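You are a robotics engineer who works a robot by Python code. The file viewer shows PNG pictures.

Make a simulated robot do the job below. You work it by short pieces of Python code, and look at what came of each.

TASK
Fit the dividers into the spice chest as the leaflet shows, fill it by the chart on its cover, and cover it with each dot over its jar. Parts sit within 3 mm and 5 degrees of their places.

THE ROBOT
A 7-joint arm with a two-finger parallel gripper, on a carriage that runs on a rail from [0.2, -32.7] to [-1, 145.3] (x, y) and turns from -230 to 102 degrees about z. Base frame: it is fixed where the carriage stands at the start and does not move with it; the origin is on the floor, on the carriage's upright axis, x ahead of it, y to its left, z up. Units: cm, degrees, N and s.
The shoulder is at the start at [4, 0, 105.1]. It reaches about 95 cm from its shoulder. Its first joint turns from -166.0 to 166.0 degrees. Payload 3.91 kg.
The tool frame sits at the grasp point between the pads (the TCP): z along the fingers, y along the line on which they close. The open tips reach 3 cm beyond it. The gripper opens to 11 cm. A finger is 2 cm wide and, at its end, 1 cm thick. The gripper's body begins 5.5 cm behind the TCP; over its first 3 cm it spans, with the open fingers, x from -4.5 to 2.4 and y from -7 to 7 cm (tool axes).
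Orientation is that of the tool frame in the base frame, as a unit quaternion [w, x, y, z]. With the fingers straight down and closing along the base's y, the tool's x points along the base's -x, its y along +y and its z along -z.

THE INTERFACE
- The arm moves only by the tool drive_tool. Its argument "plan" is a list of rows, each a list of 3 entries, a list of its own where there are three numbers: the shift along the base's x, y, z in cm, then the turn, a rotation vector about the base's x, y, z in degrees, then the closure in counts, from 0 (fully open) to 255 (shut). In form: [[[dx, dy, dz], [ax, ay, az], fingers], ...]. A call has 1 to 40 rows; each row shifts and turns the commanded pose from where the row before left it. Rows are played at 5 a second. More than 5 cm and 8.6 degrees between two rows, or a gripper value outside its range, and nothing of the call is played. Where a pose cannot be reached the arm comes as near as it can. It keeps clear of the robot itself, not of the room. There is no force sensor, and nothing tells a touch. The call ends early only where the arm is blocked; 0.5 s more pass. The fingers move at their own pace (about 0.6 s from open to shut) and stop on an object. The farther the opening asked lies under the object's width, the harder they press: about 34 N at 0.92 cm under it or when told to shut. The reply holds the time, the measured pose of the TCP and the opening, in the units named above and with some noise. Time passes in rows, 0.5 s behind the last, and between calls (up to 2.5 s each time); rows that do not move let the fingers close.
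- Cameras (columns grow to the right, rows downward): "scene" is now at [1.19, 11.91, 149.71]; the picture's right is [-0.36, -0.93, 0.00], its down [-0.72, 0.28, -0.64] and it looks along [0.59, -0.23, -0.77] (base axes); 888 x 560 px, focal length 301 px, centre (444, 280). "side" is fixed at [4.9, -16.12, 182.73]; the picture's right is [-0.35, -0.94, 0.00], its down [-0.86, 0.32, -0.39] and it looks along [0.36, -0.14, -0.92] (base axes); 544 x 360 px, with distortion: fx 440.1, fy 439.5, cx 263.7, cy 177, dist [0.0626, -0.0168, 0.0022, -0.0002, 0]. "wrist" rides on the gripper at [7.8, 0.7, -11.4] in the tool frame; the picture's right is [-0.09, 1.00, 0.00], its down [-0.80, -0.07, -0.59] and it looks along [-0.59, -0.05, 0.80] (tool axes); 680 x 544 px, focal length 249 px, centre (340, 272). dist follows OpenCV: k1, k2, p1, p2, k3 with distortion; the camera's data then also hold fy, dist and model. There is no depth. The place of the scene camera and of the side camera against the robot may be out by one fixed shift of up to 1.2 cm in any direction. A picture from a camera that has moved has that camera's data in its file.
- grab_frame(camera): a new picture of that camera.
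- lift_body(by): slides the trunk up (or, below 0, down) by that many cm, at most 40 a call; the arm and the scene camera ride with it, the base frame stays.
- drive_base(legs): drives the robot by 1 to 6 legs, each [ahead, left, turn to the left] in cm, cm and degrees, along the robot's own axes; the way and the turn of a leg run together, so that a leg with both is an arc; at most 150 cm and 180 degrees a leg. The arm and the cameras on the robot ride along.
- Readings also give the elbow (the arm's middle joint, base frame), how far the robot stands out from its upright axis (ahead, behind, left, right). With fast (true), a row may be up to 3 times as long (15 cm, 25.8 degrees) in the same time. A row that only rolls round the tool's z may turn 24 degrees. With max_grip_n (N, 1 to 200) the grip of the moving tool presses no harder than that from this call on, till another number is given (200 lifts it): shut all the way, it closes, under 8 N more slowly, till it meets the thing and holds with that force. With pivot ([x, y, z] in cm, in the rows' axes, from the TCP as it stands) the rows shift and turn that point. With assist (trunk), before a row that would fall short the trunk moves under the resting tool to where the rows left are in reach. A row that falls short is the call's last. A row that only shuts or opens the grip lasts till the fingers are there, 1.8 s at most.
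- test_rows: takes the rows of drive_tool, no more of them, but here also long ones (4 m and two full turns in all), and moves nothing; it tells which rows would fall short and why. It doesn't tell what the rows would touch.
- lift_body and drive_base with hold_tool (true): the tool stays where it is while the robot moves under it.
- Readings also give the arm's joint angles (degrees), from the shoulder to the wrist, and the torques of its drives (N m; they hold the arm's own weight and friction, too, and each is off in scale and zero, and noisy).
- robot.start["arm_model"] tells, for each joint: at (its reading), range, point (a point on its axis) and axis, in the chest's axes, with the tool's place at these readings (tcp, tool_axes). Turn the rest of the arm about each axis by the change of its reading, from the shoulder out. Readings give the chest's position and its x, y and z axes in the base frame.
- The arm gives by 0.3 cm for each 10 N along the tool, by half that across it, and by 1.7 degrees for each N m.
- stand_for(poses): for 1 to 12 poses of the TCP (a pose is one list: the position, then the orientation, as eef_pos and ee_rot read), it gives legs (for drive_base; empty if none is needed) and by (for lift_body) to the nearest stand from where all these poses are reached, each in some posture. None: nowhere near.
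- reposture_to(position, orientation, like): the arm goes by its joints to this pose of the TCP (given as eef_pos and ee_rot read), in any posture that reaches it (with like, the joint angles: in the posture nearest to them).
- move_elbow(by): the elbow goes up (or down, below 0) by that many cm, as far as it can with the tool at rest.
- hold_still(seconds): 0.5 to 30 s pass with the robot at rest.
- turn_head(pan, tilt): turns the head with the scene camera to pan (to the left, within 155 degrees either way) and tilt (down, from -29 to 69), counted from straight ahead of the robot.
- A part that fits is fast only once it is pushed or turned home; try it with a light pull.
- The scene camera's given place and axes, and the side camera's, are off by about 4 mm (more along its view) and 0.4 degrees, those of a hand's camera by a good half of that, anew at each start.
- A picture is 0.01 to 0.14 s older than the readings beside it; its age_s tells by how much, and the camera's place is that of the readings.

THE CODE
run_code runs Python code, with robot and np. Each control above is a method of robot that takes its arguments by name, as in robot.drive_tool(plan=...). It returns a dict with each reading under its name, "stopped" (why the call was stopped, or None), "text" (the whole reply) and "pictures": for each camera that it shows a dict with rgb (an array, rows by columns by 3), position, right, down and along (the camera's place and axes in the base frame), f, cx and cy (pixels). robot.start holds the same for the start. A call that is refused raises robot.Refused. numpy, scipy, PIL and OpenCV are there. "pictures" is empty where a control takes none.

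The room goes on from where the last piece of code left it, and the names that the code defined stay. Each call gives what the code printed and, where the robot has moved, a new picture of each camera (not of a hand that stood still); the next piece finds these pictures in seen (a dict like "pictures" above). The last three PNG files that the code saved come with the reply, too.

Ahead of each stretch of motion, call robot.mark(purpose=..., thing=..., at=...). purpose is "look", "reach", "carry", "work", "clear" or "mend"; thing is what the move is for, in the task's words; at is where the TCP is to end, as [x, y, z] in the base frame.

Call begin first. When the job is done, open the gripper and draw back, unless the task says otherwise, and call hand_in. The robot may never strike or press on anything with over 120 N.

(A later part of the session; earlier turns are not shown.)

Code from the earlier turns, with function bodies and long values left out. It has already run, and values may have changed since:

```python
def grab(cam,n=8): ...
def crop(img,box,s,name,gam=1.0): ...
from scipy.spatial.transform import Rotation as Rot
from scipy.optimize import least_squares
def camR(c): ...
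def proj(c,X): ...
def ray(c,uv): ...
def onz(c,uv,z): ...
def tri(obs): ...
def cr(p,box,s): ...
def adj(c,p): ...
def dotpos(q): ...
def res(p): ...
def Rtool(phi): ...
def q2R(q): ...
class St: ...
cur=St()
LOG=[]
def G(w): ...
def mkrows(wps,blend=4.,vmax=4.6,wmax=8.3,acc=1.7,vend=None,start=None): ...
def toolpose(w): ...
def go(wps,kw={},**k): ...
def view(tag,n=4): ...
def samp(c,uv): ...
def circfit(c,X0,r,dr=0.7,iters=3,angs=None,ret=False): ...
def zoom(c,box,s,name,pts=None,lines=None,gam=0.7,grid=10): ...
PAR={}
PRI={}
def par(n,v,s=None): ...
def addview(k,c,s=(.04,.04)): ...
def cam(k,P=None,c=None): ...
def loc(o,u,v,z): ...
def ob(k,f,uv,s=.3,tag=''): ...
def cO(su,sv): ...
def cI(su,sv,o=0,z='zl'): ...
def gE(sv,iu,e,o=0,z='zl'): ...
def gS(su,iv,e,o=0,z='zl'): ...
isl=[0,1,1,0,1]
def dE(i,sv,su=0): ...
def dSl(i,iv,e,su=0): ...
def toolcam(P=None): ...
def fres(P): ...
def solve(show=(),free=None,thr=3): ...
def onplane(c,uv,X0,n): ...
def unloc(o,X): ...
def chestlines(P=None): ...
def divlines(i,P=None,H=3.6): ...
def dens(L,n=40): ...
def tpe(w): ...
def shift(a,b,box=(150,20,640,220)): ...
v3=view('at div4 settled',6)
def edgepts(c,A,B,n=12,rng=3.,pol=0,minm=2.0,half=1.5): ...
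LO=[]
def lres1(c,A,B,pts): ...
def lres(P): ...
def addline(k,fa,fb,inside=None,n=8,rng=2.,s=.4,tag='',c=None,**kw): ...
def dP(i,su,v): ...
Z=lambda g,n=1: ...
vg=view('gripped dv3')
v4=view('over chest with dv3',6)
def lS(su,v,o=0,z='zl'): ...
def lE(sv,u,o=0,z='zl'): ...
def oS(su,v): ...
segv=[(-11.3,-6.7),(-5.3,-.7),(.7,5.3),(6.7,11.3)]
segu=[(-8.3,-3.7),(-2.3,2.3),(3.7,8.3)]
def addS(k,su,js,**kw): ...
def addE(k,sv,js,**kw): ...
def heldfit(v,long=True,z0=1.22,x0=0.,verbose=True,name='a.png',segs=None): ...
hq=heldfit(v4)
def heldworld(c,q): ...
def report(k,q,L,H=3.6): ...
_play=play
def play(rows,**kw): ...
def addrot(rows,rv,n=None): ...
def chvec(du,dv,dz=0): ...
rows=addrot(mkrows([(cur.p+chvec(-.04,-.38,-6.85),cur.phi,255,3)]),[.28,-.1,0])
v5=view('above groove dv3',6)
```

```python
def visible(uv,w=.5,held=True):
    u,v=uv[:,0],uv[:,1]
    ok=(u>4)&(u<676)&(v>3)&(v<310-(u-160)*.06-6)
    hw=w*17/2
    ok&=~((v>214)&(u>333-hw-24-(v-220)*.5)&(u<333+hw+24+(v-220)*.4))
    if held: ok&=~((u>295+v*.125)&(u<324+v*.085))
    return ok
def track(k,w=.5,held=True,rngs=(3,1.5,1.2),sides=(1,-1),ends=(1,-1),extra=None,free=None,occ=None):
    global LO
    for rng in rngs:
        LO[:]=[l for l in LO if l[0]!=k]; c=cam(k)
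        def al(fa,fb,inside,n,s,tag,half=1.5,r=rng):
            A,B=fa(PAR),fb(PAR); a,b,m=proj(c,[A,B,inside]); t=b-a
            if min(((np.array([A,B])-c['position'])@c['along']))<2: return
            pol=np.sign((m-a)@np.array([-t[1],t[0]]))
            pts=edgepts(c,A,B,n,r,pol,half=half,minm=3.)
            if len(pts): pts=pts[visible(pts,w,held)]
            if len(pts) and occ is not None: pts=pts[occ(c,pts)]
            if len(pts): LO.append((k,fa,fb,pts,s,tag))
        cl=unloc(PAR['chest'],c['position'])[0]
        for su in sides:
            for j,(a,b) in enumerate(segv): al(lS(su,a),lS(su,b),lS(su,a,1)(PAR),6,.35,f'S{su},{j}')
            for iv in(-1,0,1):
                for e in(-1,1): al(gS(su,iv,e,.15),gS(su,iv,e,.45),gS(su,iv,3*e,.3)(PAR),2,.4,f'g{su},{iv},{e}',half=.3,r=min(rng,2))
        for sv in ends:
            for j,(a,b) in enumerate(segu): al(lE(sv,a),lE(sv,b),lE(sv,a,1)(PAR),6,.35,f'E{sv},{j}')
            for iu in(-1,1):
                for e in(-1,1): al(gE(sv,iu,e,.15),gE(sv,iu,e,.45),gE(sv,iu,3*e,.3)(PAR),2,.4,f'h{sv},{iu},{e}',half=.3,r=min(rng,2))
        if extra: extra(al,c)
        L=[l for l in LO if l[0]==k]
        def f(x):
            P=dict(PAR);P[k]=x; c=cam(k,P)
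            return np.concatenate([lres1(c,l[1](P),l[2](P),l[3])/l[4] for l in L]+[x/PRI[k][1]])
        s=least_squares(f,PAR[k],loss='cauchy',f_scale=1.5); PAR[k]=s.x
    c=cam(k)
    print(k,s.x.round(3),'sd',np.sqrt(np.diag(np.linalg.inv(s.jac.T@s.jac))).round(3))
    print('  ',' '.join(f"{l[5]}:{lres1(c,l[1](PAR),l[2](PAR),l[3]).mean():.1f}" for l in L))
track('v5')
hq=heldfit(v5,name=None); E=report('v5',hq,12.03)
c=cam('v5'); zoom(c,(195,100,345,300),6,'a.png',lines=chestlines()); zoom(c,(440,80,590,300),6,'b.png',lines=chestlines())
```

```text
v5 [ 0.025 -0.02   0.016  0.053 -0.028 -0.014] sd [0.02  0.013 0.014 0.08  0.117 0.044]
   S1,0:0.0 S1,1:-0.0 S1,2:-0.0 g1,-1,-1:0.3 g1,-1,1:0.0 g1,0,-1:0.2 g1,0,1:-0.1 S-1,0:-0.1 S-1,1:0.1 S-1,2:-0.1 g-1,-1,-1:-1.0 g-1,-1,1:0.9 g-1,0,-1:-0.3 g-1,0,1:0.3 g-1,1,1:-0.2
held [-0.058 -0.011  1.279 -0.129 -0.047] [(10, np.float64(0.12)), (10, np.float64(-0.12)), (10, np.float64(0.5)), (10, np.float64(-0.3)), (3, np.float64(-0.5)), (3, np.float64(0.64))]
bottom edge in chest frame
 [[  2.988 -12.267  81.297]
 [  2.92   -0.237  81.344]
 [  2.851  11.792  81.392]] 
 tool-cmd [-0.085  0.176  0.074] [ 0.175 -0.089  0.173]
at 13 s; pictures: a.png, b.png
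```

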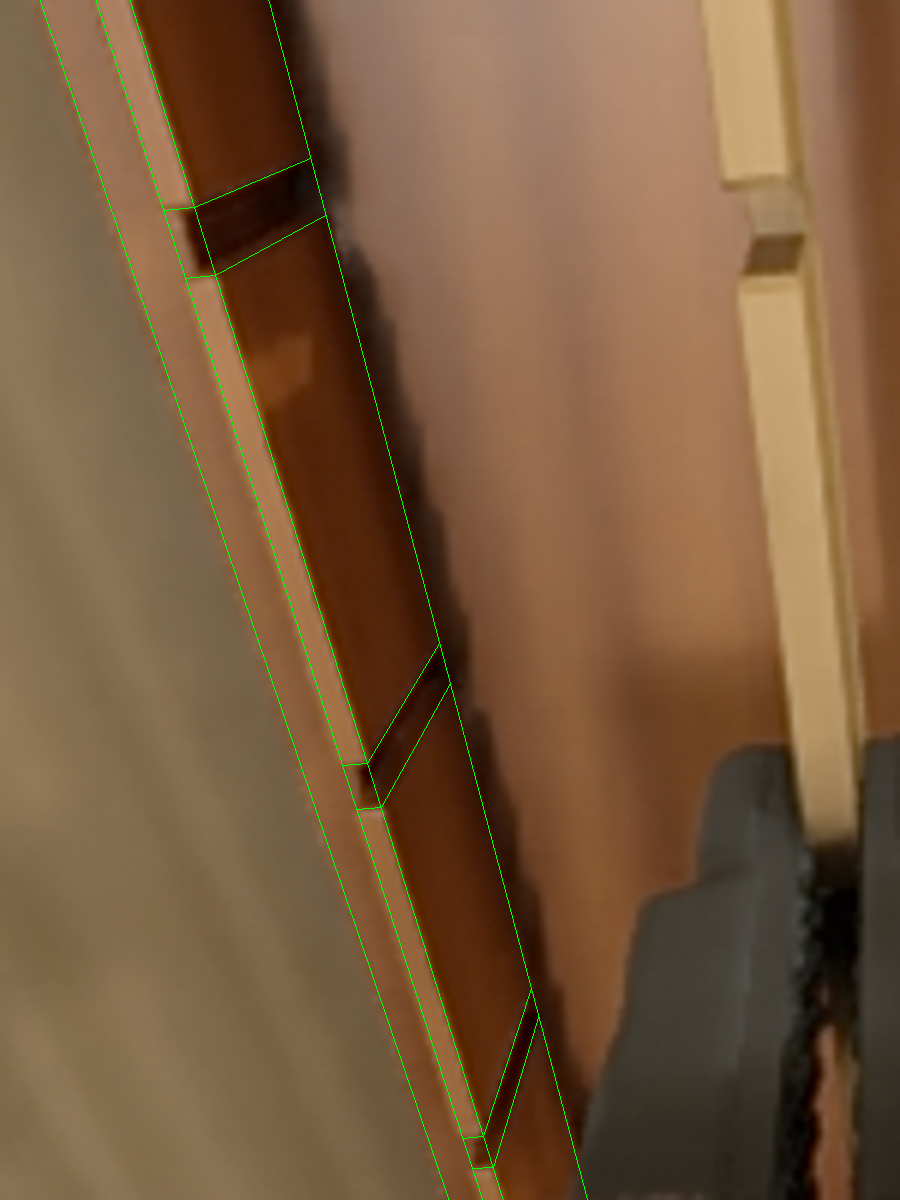

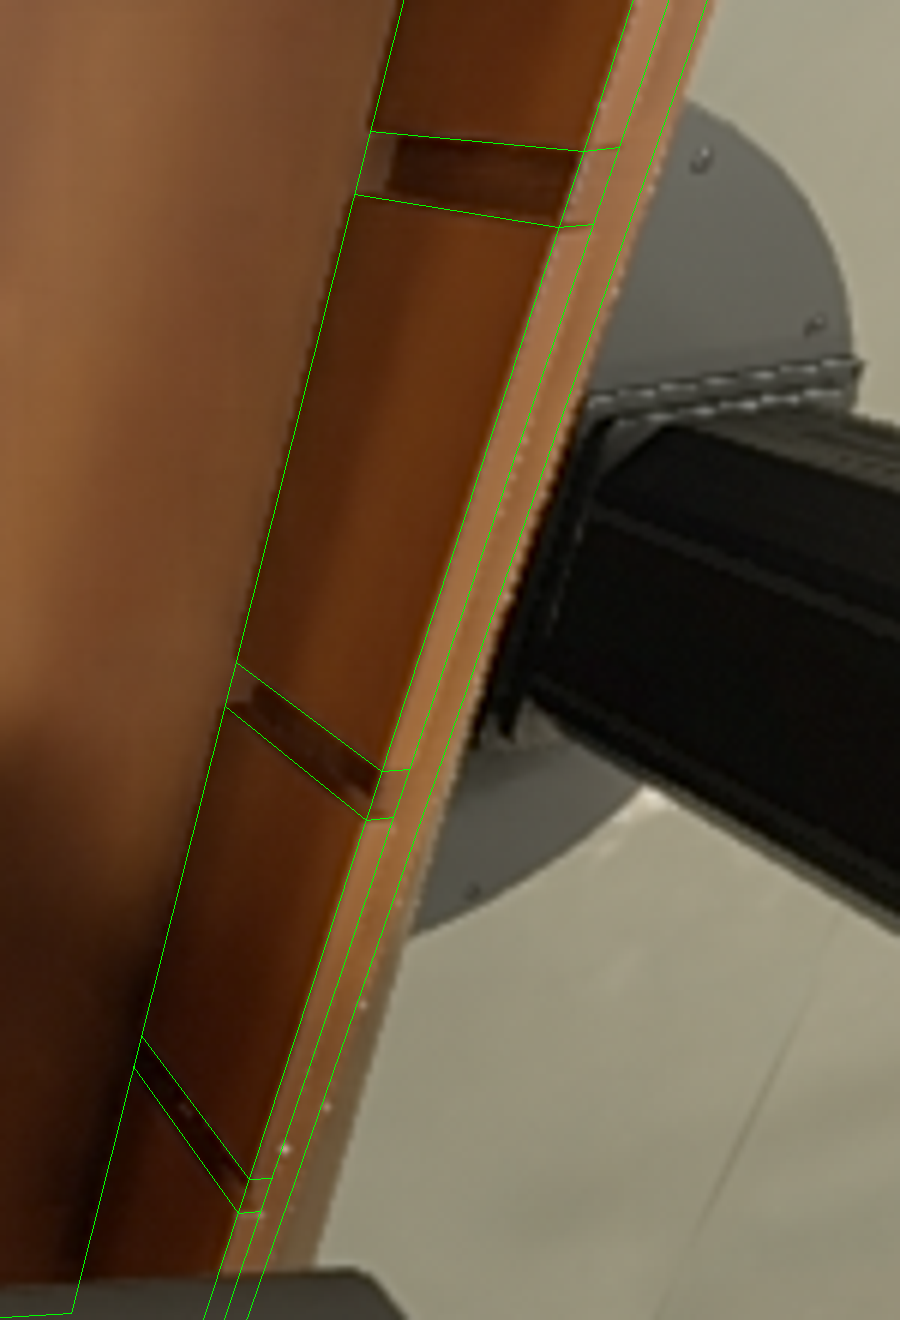

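```python
d=chvec(.08,.235,-.27)
play([[list(map(float,d)),[-.12,.05,-.33],255]]+Z(255))
v6=view('above groove dv3 b',6); addview('v6',v6,(.1,.15)); track('v6')
hq=heldfit(v6,name=None); E=report('v6',hq,12.03)
```

```text
n=2 t=14.0 stop=None cmd=[ 44.19 -20.49  85.88] phi=266.30 eef=[44.17, -20.41, 85.85] camtool-cmd=[-0.   0.1  0.1] roterr=[ 0.24 -0.11  0.06] w=0.38
   q=[55.1, 36.8, 34.4, 117.3, -34.6, 36.1, -83.7] tau=[-0.17, -16.63, 3.08, -3.96, -0.12, 0.03, 0.05]
v6 [-0.029  0.016 -0.016 -0.091 -0.056  0.026] sd [0.018 0.013 0.015 0.081 0.115 0.042]
   S1,0:0.1 S1,1:-0.1 S1,2:-0.1 g1,-1,-1:0.5 g1,-1,1:0.1 g1,0,-1:0.0 g1,0,1:-0.1 S-1,0:-0.0 S-1,1:0.1 S-1,2:-0.1 g-1,-1,1:0.5 g-1,0,-1:-0.1 g-1,0,1:0.1 g-1,1,-1:0.2 g-1,1,1:0.0
held [-0.061 -0.016  1.307 -0.092 -0.053] [(10, np.float64(0.11)), (10, np.float64(-0.11)), (10, np.float64(0.45)), (10, np.float64(-0.37)), (3, np.float64(-0.5)), (3, np.float64(0.68))]
bottom edge in chest frame
 [[  3.044 -12.086  81.007]
 [  3.071  -0.056  81.053]
 [  3.098  11.974  81.098]] 
 tool-cmd [-0.03   0.116  0.08 ] [ 0.153 -0.171  0.085]
at 14 s; pictures: scene, wrist, side
```

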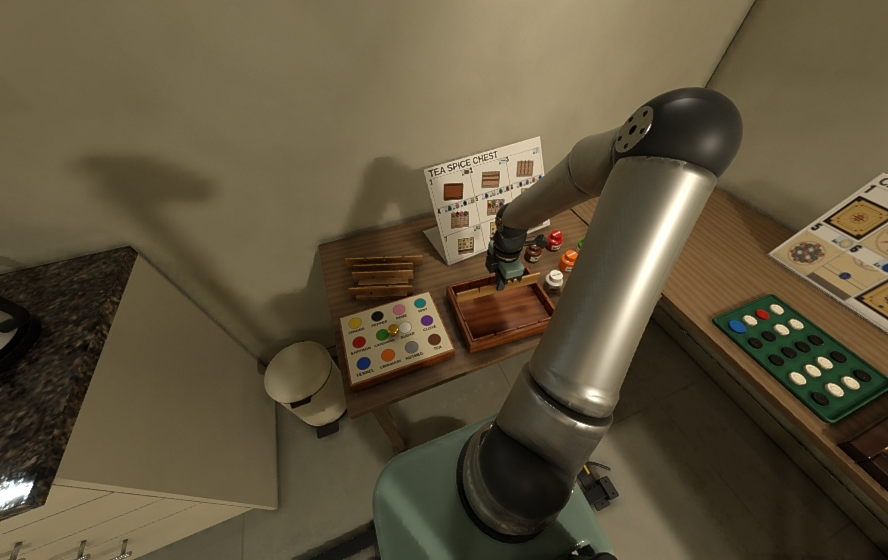

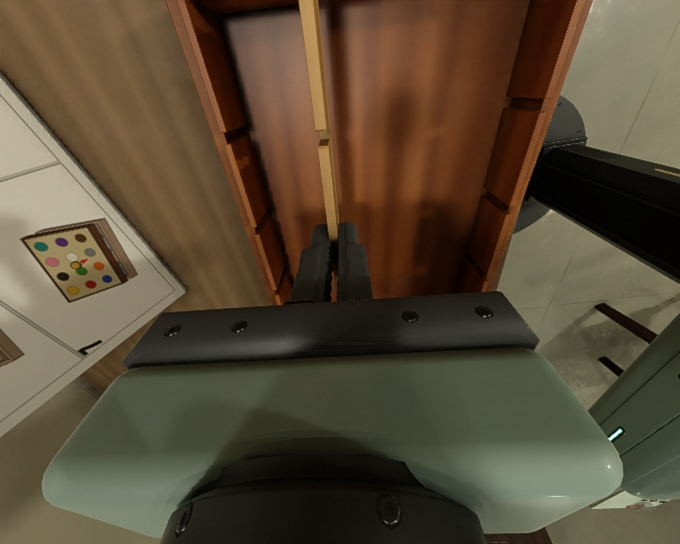

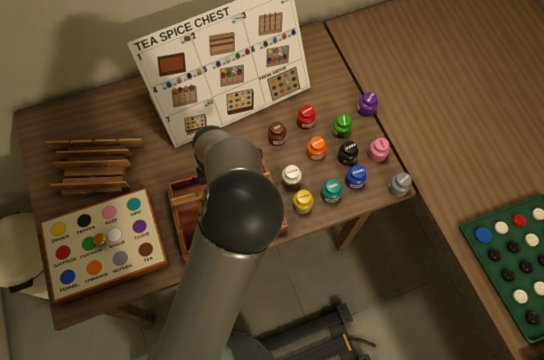

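```python
robot.mark(purpose='work',thing='long divider',at=[cur.p[0],cur.p[1],81.9])
d=chvec(-.06,.04,-.15)
play([[list(map(float,d)),[0,0,.08],255],[[0,0,-.3],[0,0,0],255],[[0,0,-.3],[0,0,0],255]])
v7=view('entering dv3',6); addview('v7',v7,(.1,.15)); track('v7')
hq2=heldfit(v7,name='a.png'); E=report('v7',hq2,12.03)
```

```text
n=3 t=14.9 stop=None cmd=[ 44.13 -20.45  85.13] phi=266.38 eef=[44.08, -20.38, 85.12] camtool-cmd=[-0.02  0.05  0.09] roterr=[ 0.23 -0.15 -0.07] w=0.38
   q=[54.5, 37.7, 33.6, 117.3, -35.3, 35.3, -83.1] tau=[-0.22, -17.29, 3.09, -3.57, -0.09, -0.02, 0.05]
v7 [ 0.012  0.015 -0.02   0.004 -0.042 -0.003] sd [0.018 0.012 0.014 0.078 0.116 0.043]
   S1,0:0.1 S1,1:-0.1 S1,2:0.0 g1,-1,-1:0.9 g1,-1,1:-0.1 g1,0,-1:0.1 g1,0,1:-0.1 S-1,0:-0.1 S-1,1:0.1 S-1,2:-0.1 g-1,-1,1:0.6 g-1,0,-1:-0.2 g-1,0,1:-0.0
held [-0.061 -0.017  1.306 -0.152 -0.052] [(10, np.float64(0.13)), (10, np.float64(-0.11)), (10, np.float64(0.4)), (10, np.float64(-0.37)), (3, np.float64(-0.5)), (3, np.float64(0.67))]
bottom edge in chest frame
 [[  3.007 -12.086  80.236]
 [  3.038  -0.056  80.298]
 [  3.07   11.974  80.361]] 
 tool-cmd [-0.007  0.068  0.074] [ 0.235 -0.193 -0.077]
at 15 s; pictures: scene, wrist, side, a.png
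```

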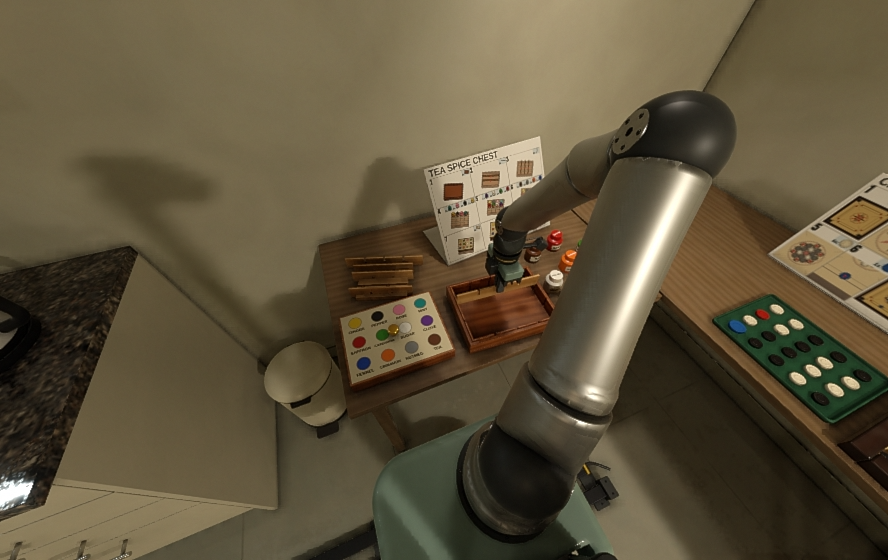

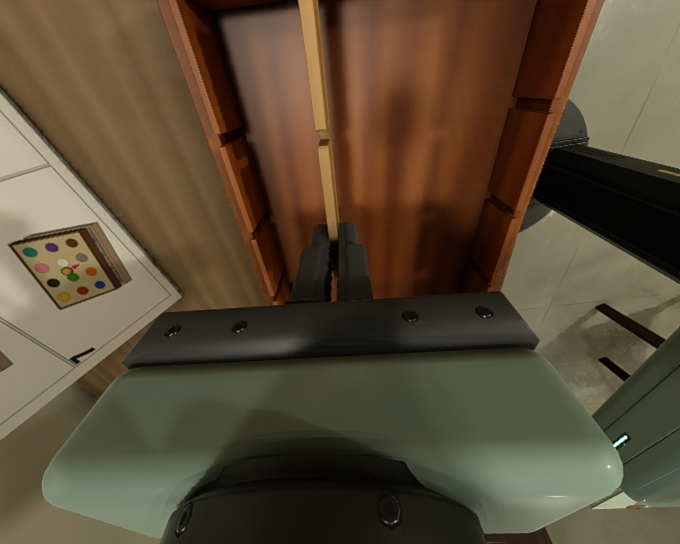

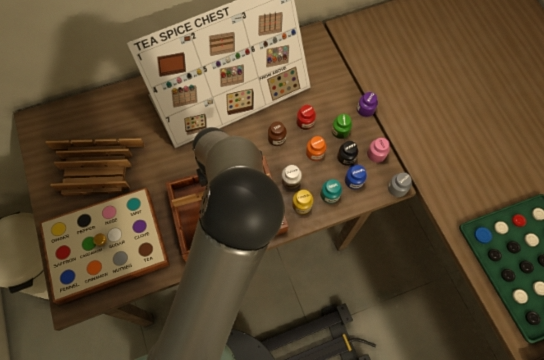

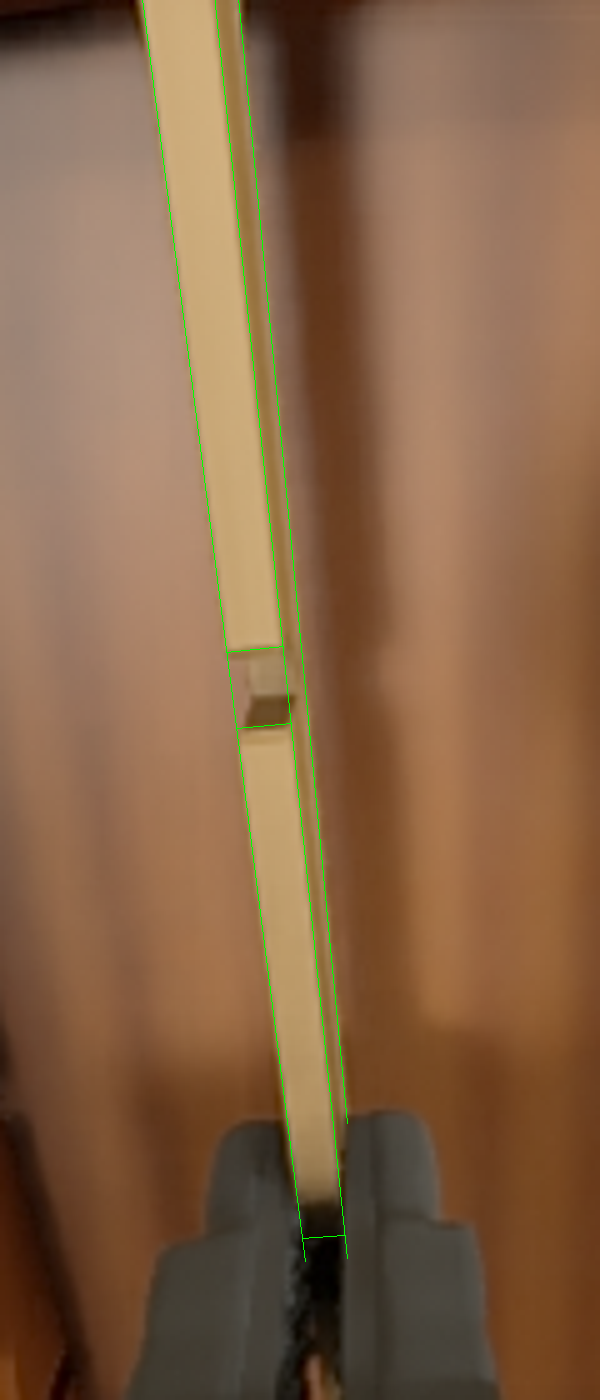

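```python
def zerr():
    return ((LOG[-1][4][2]+LOG[-1][2][2])/2-cur.p[2])
d=chvec(-.03,.06,-.2)
play([[list(map(float,d)),[-.1,0,.05],255],[[0,0,-.4],[0,0,0],255],[[0,0,-.4],[0,0,0],255]])
if zerr()<.2:
    play([[[0,0,-.6],[0,0,0],255],[[0,0,-.7],[0,0,0],255],[[0,0,-.6],[0,0,0],255],[[0,0,-.4],[0,0,0],255]])
v8=view('down dv3',6); addview('v8',v8,(.1,.15)); track('v8')
hq2=heldfit(v8,name='a.png'); E=report('v8',hq2,12.03)
```

```text
n=3 t=15.8 stop=None cmd=[ 44.1  -20.39  84.13] phi=266.43 eef=[43.99, -20.3, 84.1] camtool-cmd=[-0.03 -0.03  0.08] roterr=[ 0.22 -0.13 -0.13] w=0.38
   q=[53.6, 38.6, 32.5, 117.5, -36.3, 34.0, -82.1] tau=[0.45, -16.91, 3.69, -3.93, 0.08, -0.03, -0.01]
n=4 t=16.9 stop=None cmd=[ 44.1  -20.39  81.83] phi=266.43 eef=[44.2, -20.2, 81.76] camtool-cmd=[ 0.02  0.19 -0.03] roterr=[ 0.07 -0.16 -0.1 ] w=0.38
   q=[51.4, 41.1, 29.8, 117.3, -38.6, 31.3, -80.2] tau=[0.64, -17.17, 3.37, -3.5, 0.13, 0.13, 0.01]
v8 [-0.034 -0.085  0.113  0.008  0.005 -0.041] sd [0.013 0.011 0.013 0.084 0.106 0.053]
   S1,0:0.0 S1,1:-0.1 S1,2:0.2 g1,-1,-1:0.8 g1,-1,1:-0.5 g1,0,-1:0.2 g1,0,1:-0.2 S-1,0:-0.3 S-1,1:0.1 S-1,2:0.1 g-1,-1,-1:-1.3 g-1,0,-1:0.0 g-1,0,1:0.2
held [-0.057 -0.014  1.256 -0.152 -0.045] [(10, np.float64(0.07)), (10, np.float64(-0.07)), (10, np.float64(0.31)), (10, np.float64(-0.31)), (3, np.float64(-0.5)), (3, np.float64(0.6))]
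bottom edge in chest frame
 [[  2.956 -12.008  77.032]
 [  2.99    0.022  77.06 ]
 [  3.025  12.052  77.088]] 
 tool-cmd [-0.018  0.105  0.086] [ 0.078 -0.155 -0.14 ]
at 17 s; pictures: scene, wrist, side, a.png
```

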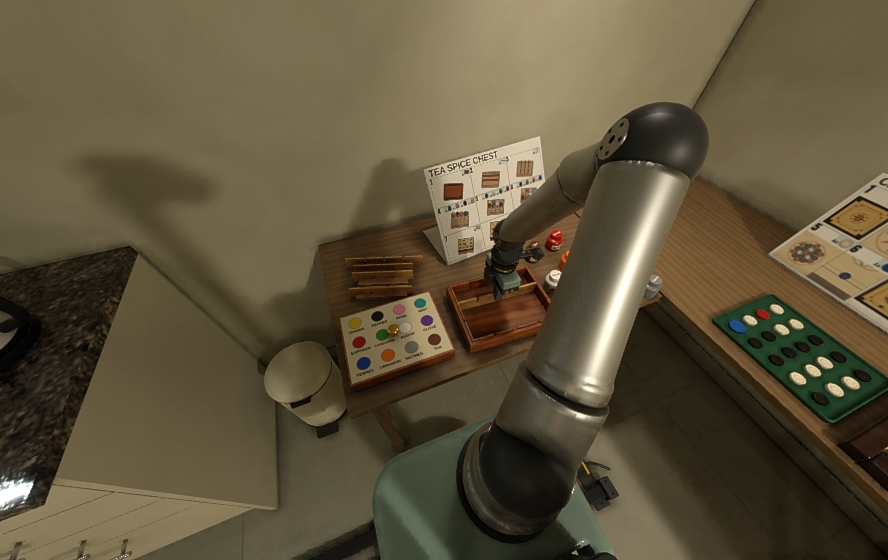

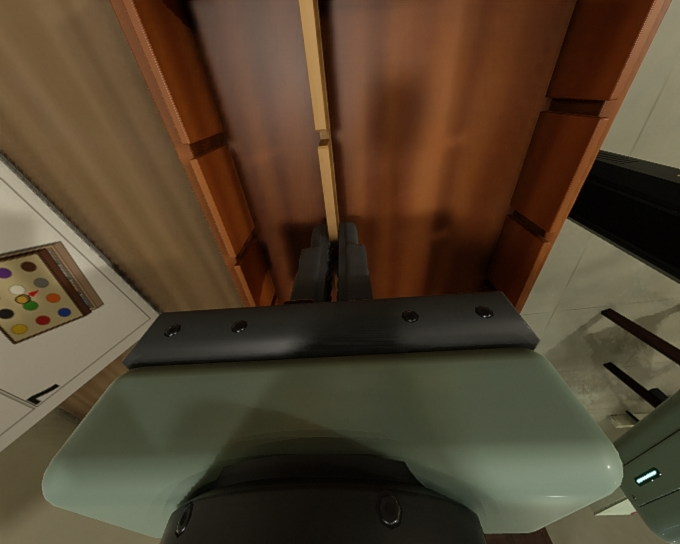

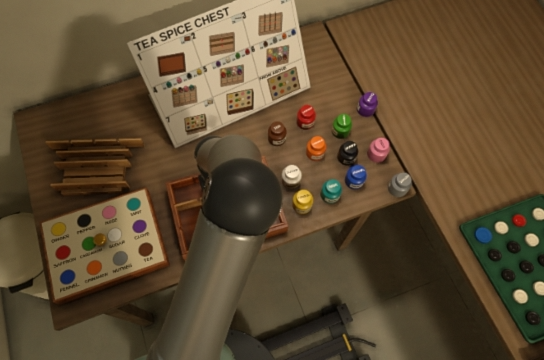

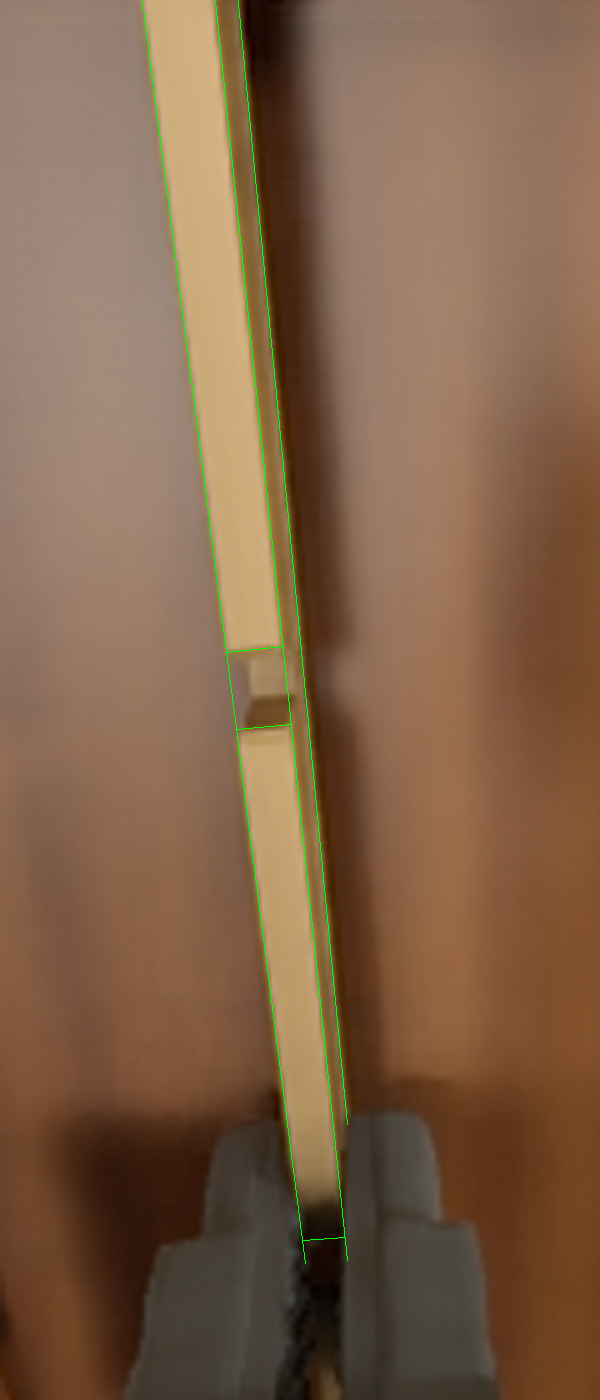

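```python
play([[[0,0,-.2],[0,0,0],255],[[0,0,-.2],[0,0,0],255]])
v9=view('pressed dv3',6); addview('v9',v9,(.1,.15)); track('v9')
hq2=heldfit(v9,name=None); E=report('v9',hq2,12.03)
```

```text
n=2 t=17.4 stop=None cmd=[ 44.1  -20.39  81.43] phi=266.43 eef=[44.19, -20.21, 81.74] camtool-cmd=[0.02 0.18 0.34] roterr=[ 0.08 -0.21 -0.12] w=0.38
   q=[51.4, 41.2, 29.7, 117.3, -38.6, 31.3, -80.2] tau=[0.43, -13.92, 1.72, -2.7, -0.03, -0.17, -0.01]
v9 [-0.038 -0.092  0.135  0.086  0.013  0.041] sd [0.012 0.009 0.012 0.081 0.105 0.047]
   S1,0:0.1 S1,1:-0.1 S1,2:0.2 g1,-1,-1:0.5 g1,-1,1:-0.2 g1,0,-1:0.3 g1,0,1:-0.1 S-1,0:-0.1 S-1,1:0.1 S-1,2:-0.2 g-1,-1,1:0.4 g-1,0,-1:-0.3 g-1,0,1:-0.2
held [-0.058 -0.016  1.262 -0.116 -0.047] [(10, np.float64(0.09)), (10, np.float64(-0.08)), (10, np.float64(0.31)), (10, np.float64(-0.33)), (3, np.float64(-0.45)), (3, np.float64(0.58))]
bottom edge in chest frame
 [[  2.964 -12.014  77.001]
 [  2.992   0.016  77.048]
 [  3.021  12.045  77.095]] 
 tool-cmd [-0.021  0.089  0.48 ] [ 0.163 -0.194 -0.075]
at 17 s; pictures: scene, wrist, side
```

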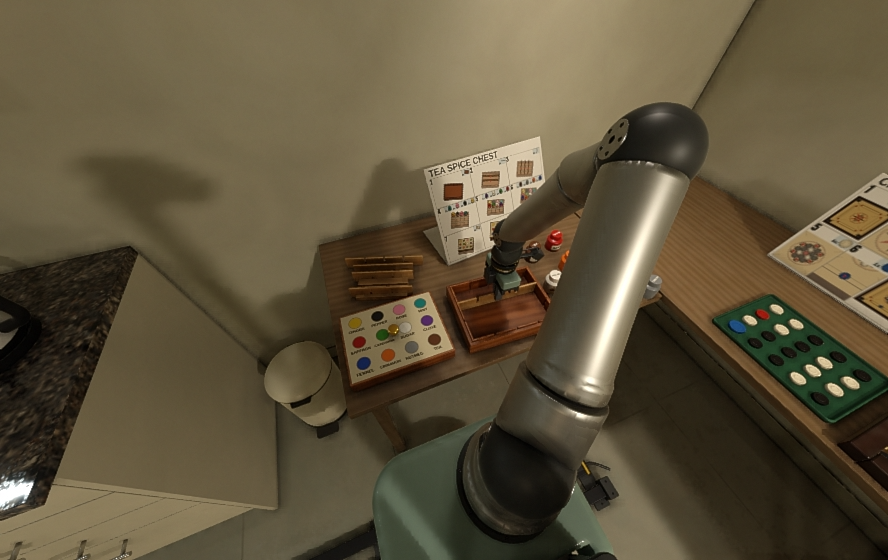

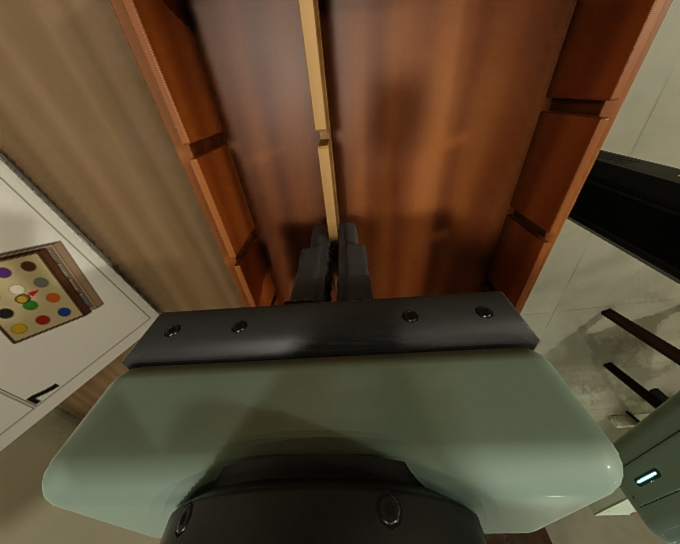

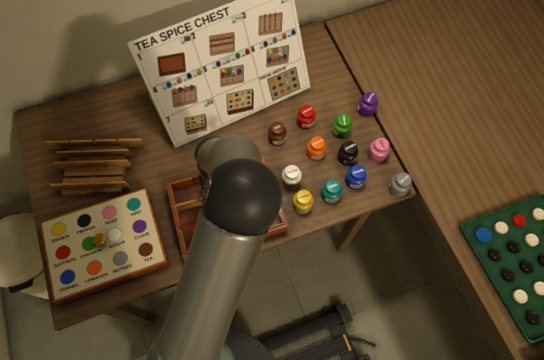

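```python
play([[[0,0,.35],[0,0,0],255],[[0,0,.3],[0,0,0],255]])
v10=view('pull dv3',6); addview('v10',v10,(.1,.15)); track('v10')
hq2=heldfit(v10,name=None); E=report('v10',hq2,12.03)
```

```text
n=2 t=18.1 stop=None cmd=[ 44.1  -20.39  82.08] phi=266.43 eef=[43.99, -20.28, 82.15] camtool-cmd=[-0.03  0.12  0.11] roterr=[ 0.14 -0.27 -0.13] w=0.38
   q=[51.8, 40.8, 30.2, 117.4, -38.2, 31.6, -80.6] tau=[0.53, -17.21, 3.34, -3.66, 0.04, 0.08, -0.03]
v10 [ 0.014 -0.037  0.032  0.085  0.006  0.039] sd [0.014 0.011 0.013 0.083 0.111 0.048]
   S1,0:0.1 S1,1:-0.1 S1,2:0.2 g1,-1,-1:1.0 g1,-1,1:-0.3 g1,0,-1:0.3 g1,0,1:-0.0 S-1,0:-0.2 S-1,1:0.1 S-1,2:-0.1 g-1,-1,1:0.4 g-1,0,-1:-0.6 g-1,0,1:-0.3
held [-0.058 -0.016  1.26  -0.115 -0.047] [(10, np.float64(0.08)), (10, np.float64(-0.07)), (10, np.float64(0.31)), (10, np.float64(-0.34)), (3, np.float64(-0.46)), (3, np.float64(0.57))]
bottom edge in chest frame
 [[  2.974 -12.012  77.307]
 [  3.005   0.018  77.367]
 [  3.037  12.048  77.427]] 
 tool-cmd [-0.014  0.086  0.147] [ 0.225 -0.266 -0.088]
at 18 s; pictures: scene, wrist, side
```

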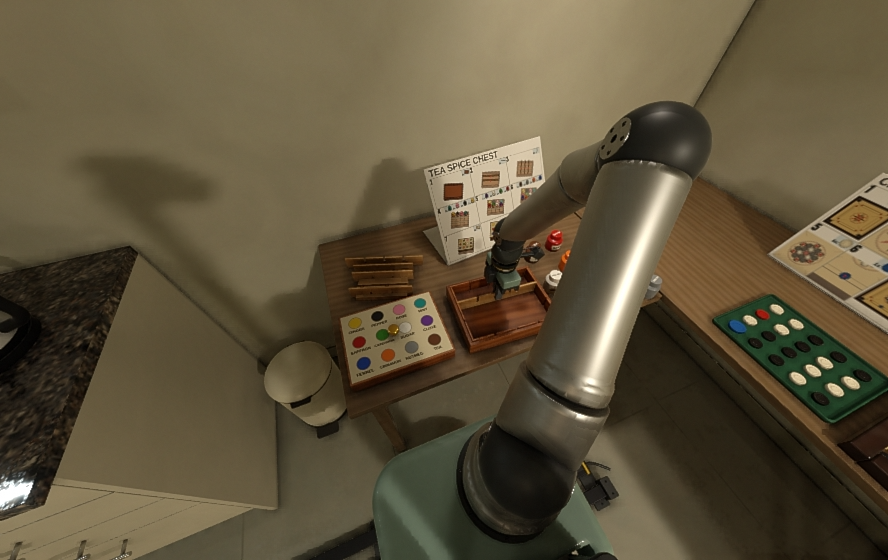

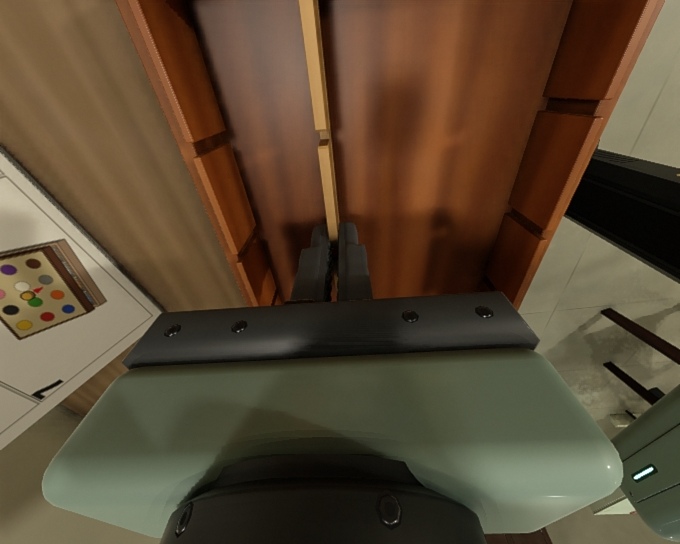

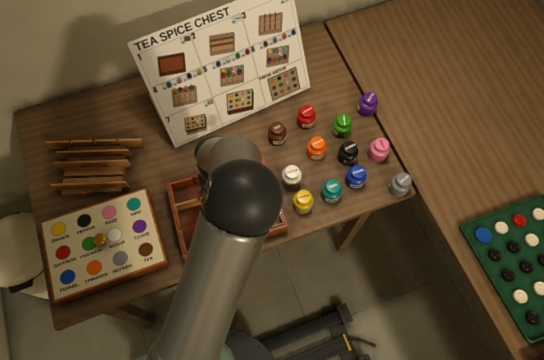

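```python
play([[[0,0,-.4],[0,0,0],255],[[0,0,-.4],[0,0,0],255],[[0,0,-.3],[0,0,0],255]])
v11=view('firm dv3',6); addview('v11',v11,(.1,.15)); track('v11')
hq2=heldfit(v11,name='a.png'); E=report('v11',hq2,12.03)
```

```text
n=3 t=18.9 stop=None cmd=[ 44.1  -20.39  80.98] phi=266.43 eef=[43.98, -20.3, 81.78] camtool-cmd=[0.06 0.1  0.99] roterr=[ 0.21 -0.18 -0.13] w=0.38
   q=[51.4, 41.4, 29.7, 117.2, -38.5, 31.3, -80.3] tau=[0.6, -8.98, 1.23, -1.21, -0.06, -0.31, -0.14]
v11 [-0.078 -0.008 -0.069  0.029 -0.004  0.065] sd [0.013 0.009 0.012 0.08  0.106 0.046]
   S1,0:0.1 S1,1:-0.1 S1,2:0.2 g1,-1,-1:0.4 g1,-1,1:-0.2 g1,0,-1:0.3 g1,0,1:-0.1 S-1,0:-0.1 S-1,1:0.0 S-1,2:-0.2 g-1,-1,1:0.3 g-1,0,-1:-0.4 g-1,0,1:-0.2
held [-0.061 -0.017  1.258 -0.117 -0.046] [(10, np.float64(0.07)), (10, np.float64(-0.07)), (10, np.float64(0.3)), (10, np.float64(-0.33)), (3, np.float64(-0.44)), (3, np.float64(0.53))]
bottom edge in chest frame
 [[  2.974 -12.006  76.984]
 [  2.999   0.024  77.046]
 [  3.025  12.054  77.108]] 
 tool-cmd [-0.014  0.089  0.923] [ 0.238 -0.185 -0.064]
at 19 s; pictures: scene, wrist, side, a.png
```

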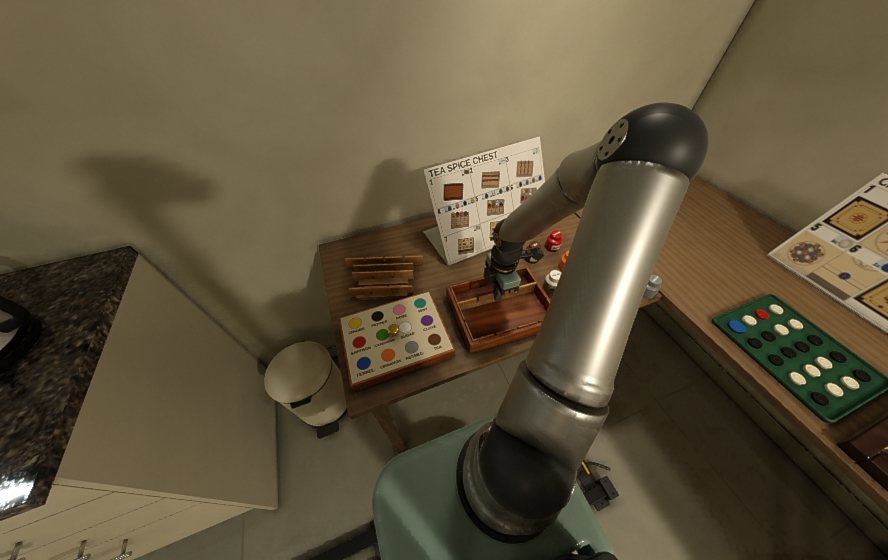

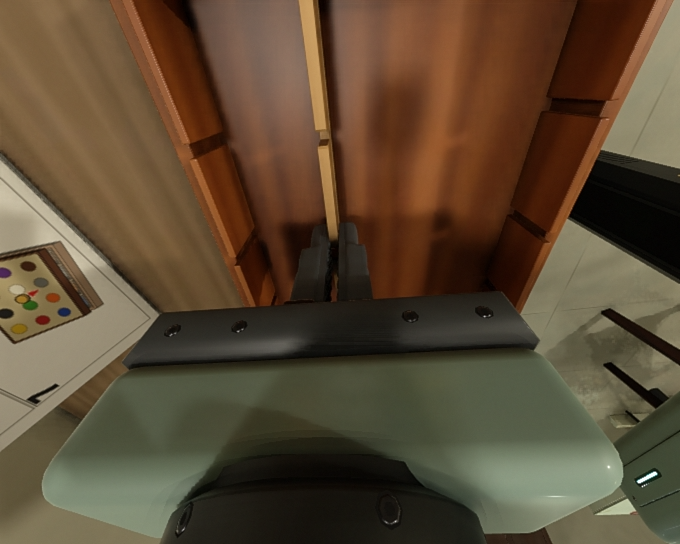

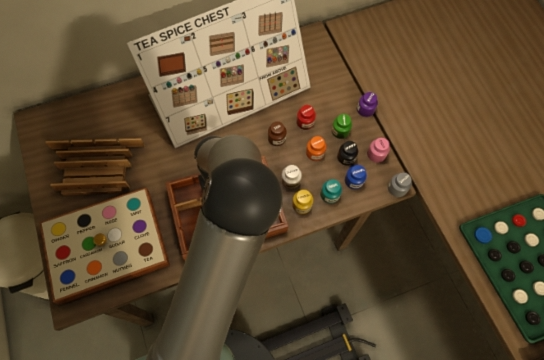

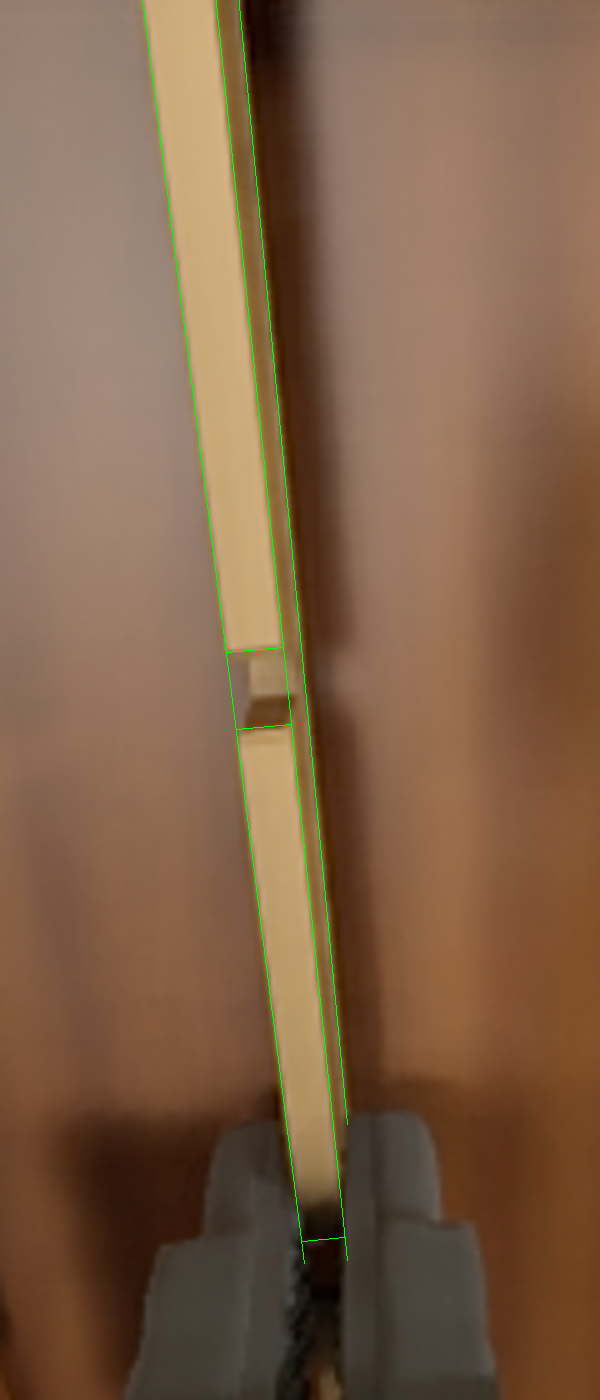

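```python
def tiltcmd(): return np.degrees(Rot.from_matrix(cur.R@Rtool(cur.phi).T).as_rotvec())
def settilt(rows,want=(0,0)):
    # add a small rotation so that the commanded tilt at the end is `want`
    R=cur.R.copy(); phi=cur.phi
    for r in rows: R=Rot.from_rotvec(np.radians(r[1])).as_matrix()@R; phi+=r[1][2]
    e=np.degrees(Rot.from_matrix(R@Rtool(phi).T).as_rotvec())
    k=max(1,len(rows)//2); tail=rows[-k:]
    addrot(tail,[want[0]-e[0],want[1]-e[1],0]); return rows
robot.mark(purpose='clear',thing='long divider',at=[cur.p[0],cur.p[1],86.5])
play([[[0,0,.7],[0,0,0],255]]+Z(G(2.1)))
o=PAR['dv0']; T=np.array([o[0],o[1]-.12,81.45]); g=G(2.1)
robot.mark(purpose='reach',thing='long divider',at=list(T))
rows=mkrows([(cur.p+[0,0,7.5],cur.phi,g),(T+[0,0,8],270+o[2]-.1,g),(T,270+o[2]-.1,g,2.5)],blend=[4,4])
play(settilt(rows,(-.1,-.1)))
def trackrack(k,present,w=2.1):
    def ex(al,c):
        for i in present:
            L=PAR['dL'][isl[i]]
            for a,b in ([(-11.7,-6.6),(-5.4,-.6),(.6,5.4)] if not isl[i] else [(-8.8,-4.5),(-4,0),(.5,5)]):
                for su in(-1,1): al(dP(i,su,a),dP(i,su,b),dP(i,0,a)(PAR),6,.4,f'd{i}')
            if isl[i]: al(dE(i,-1,-.5),dE(i,-1,.5),dP(i,0,0)(PAR),3,.4,f'e{i}',half=.7)
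            else:
                for e in(-1,1): al(dSl(i,-1,e,-.5),dSl(i,-1,e,.5),dSl(i,-1,3*e)(PAR),3,.5,f's{i}',half=.7)
    track(k,w=w,held=False,rngs=(5,3,1.5),sides=(),ends=(),extra=ex)
def relrack(k,i):
    c=cam(k); e=unloc(PAR[f'dv{i}'],c['tp'])[0]; a=(np.degrees(np.arctan2(c['tR'][1,0],c['tR'][0,0]))-PAR[f'dv{i}'][2])%360-270
    print('tool in divider frame',e,'yaw',round(a,2),'tilt',np.degrees(Rot.from_matrix(c['tR']@Rtool(cur.phi).T).as_rotvec()),'tool-cmd',c['tp']-cur.p); return e,a
v12=view('at dv0',6); addview('v12',v12,(.15,.15)); trackrack('v12',[0,1,2,4]); e,a=relrack('v12',0)
zoom(cam('v12'),(200,0,620,320),3,'a.png',lines=sum([divlines(i) for i in (0,1,2,4)],[]))
```

```text
n=2 t=19.6 stop=None cmd=[ 44.1  -20.39  81.68] phi=266.43 eef=[43.98, -20.3, 81.77] camtool-cmd=[0.06 0.1  0.28] roterr=[ 0.21 -0.13 -0.12] w=2.14
   q=[51.4, 41.2, 29.7, 117.3, -38.5, 31.3, -80.4] tau=[0.5, -17.79, 2.63, -3.25, -0.05, -0.02, 0.14]
n=14 t=22.9 stop=None cmd=[69.64  6.28 81.45] phi=251.65 eef=[69.7, 6.33, 81.41] camtool-cmd=[0.08 0.14 0.05] roterr=[-0.09 -0.16  0.2 ] w=2.14
   q=[9.5, 63.9, 28.9, 66.5, -31.3, 56.9, -49.2] tau=[0.43, -24.68, 3.58, -5.14, -0.09, -0.02, 0.05]
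v12 [-0.032 -0.013  0.097 -0.024 -0.11  -0.125] sd [0.004 0.008 0.021 0.075 0.09  0.045]
   d0:0.3 d0:-0.1 d0:0.1 d0:-0.1 s0:1.3 s0:0.2 d1:0.1 d1:-0.2 d1:0.1 d1:-0.2 d1:0.1 e1:-0.2 d2:0.3 d2:-0.1 d2:0.1 d2:-0.1 d2:0.0 d2:-0.2 e2:-0.1 d4:-0.0 d4:-0.1 d4:0.1 d4:-0.0 d4:0.1 d4:-0.0 e4:0.1
tool in divider frame [ 0.041  0.019 81.595] yaw -0.02 tilt [-0.113 -0.274  0.079] tool-cmd [0.045 0.125 0.145]
at 23 s; pictures: scene, wrist, side, a.png
```

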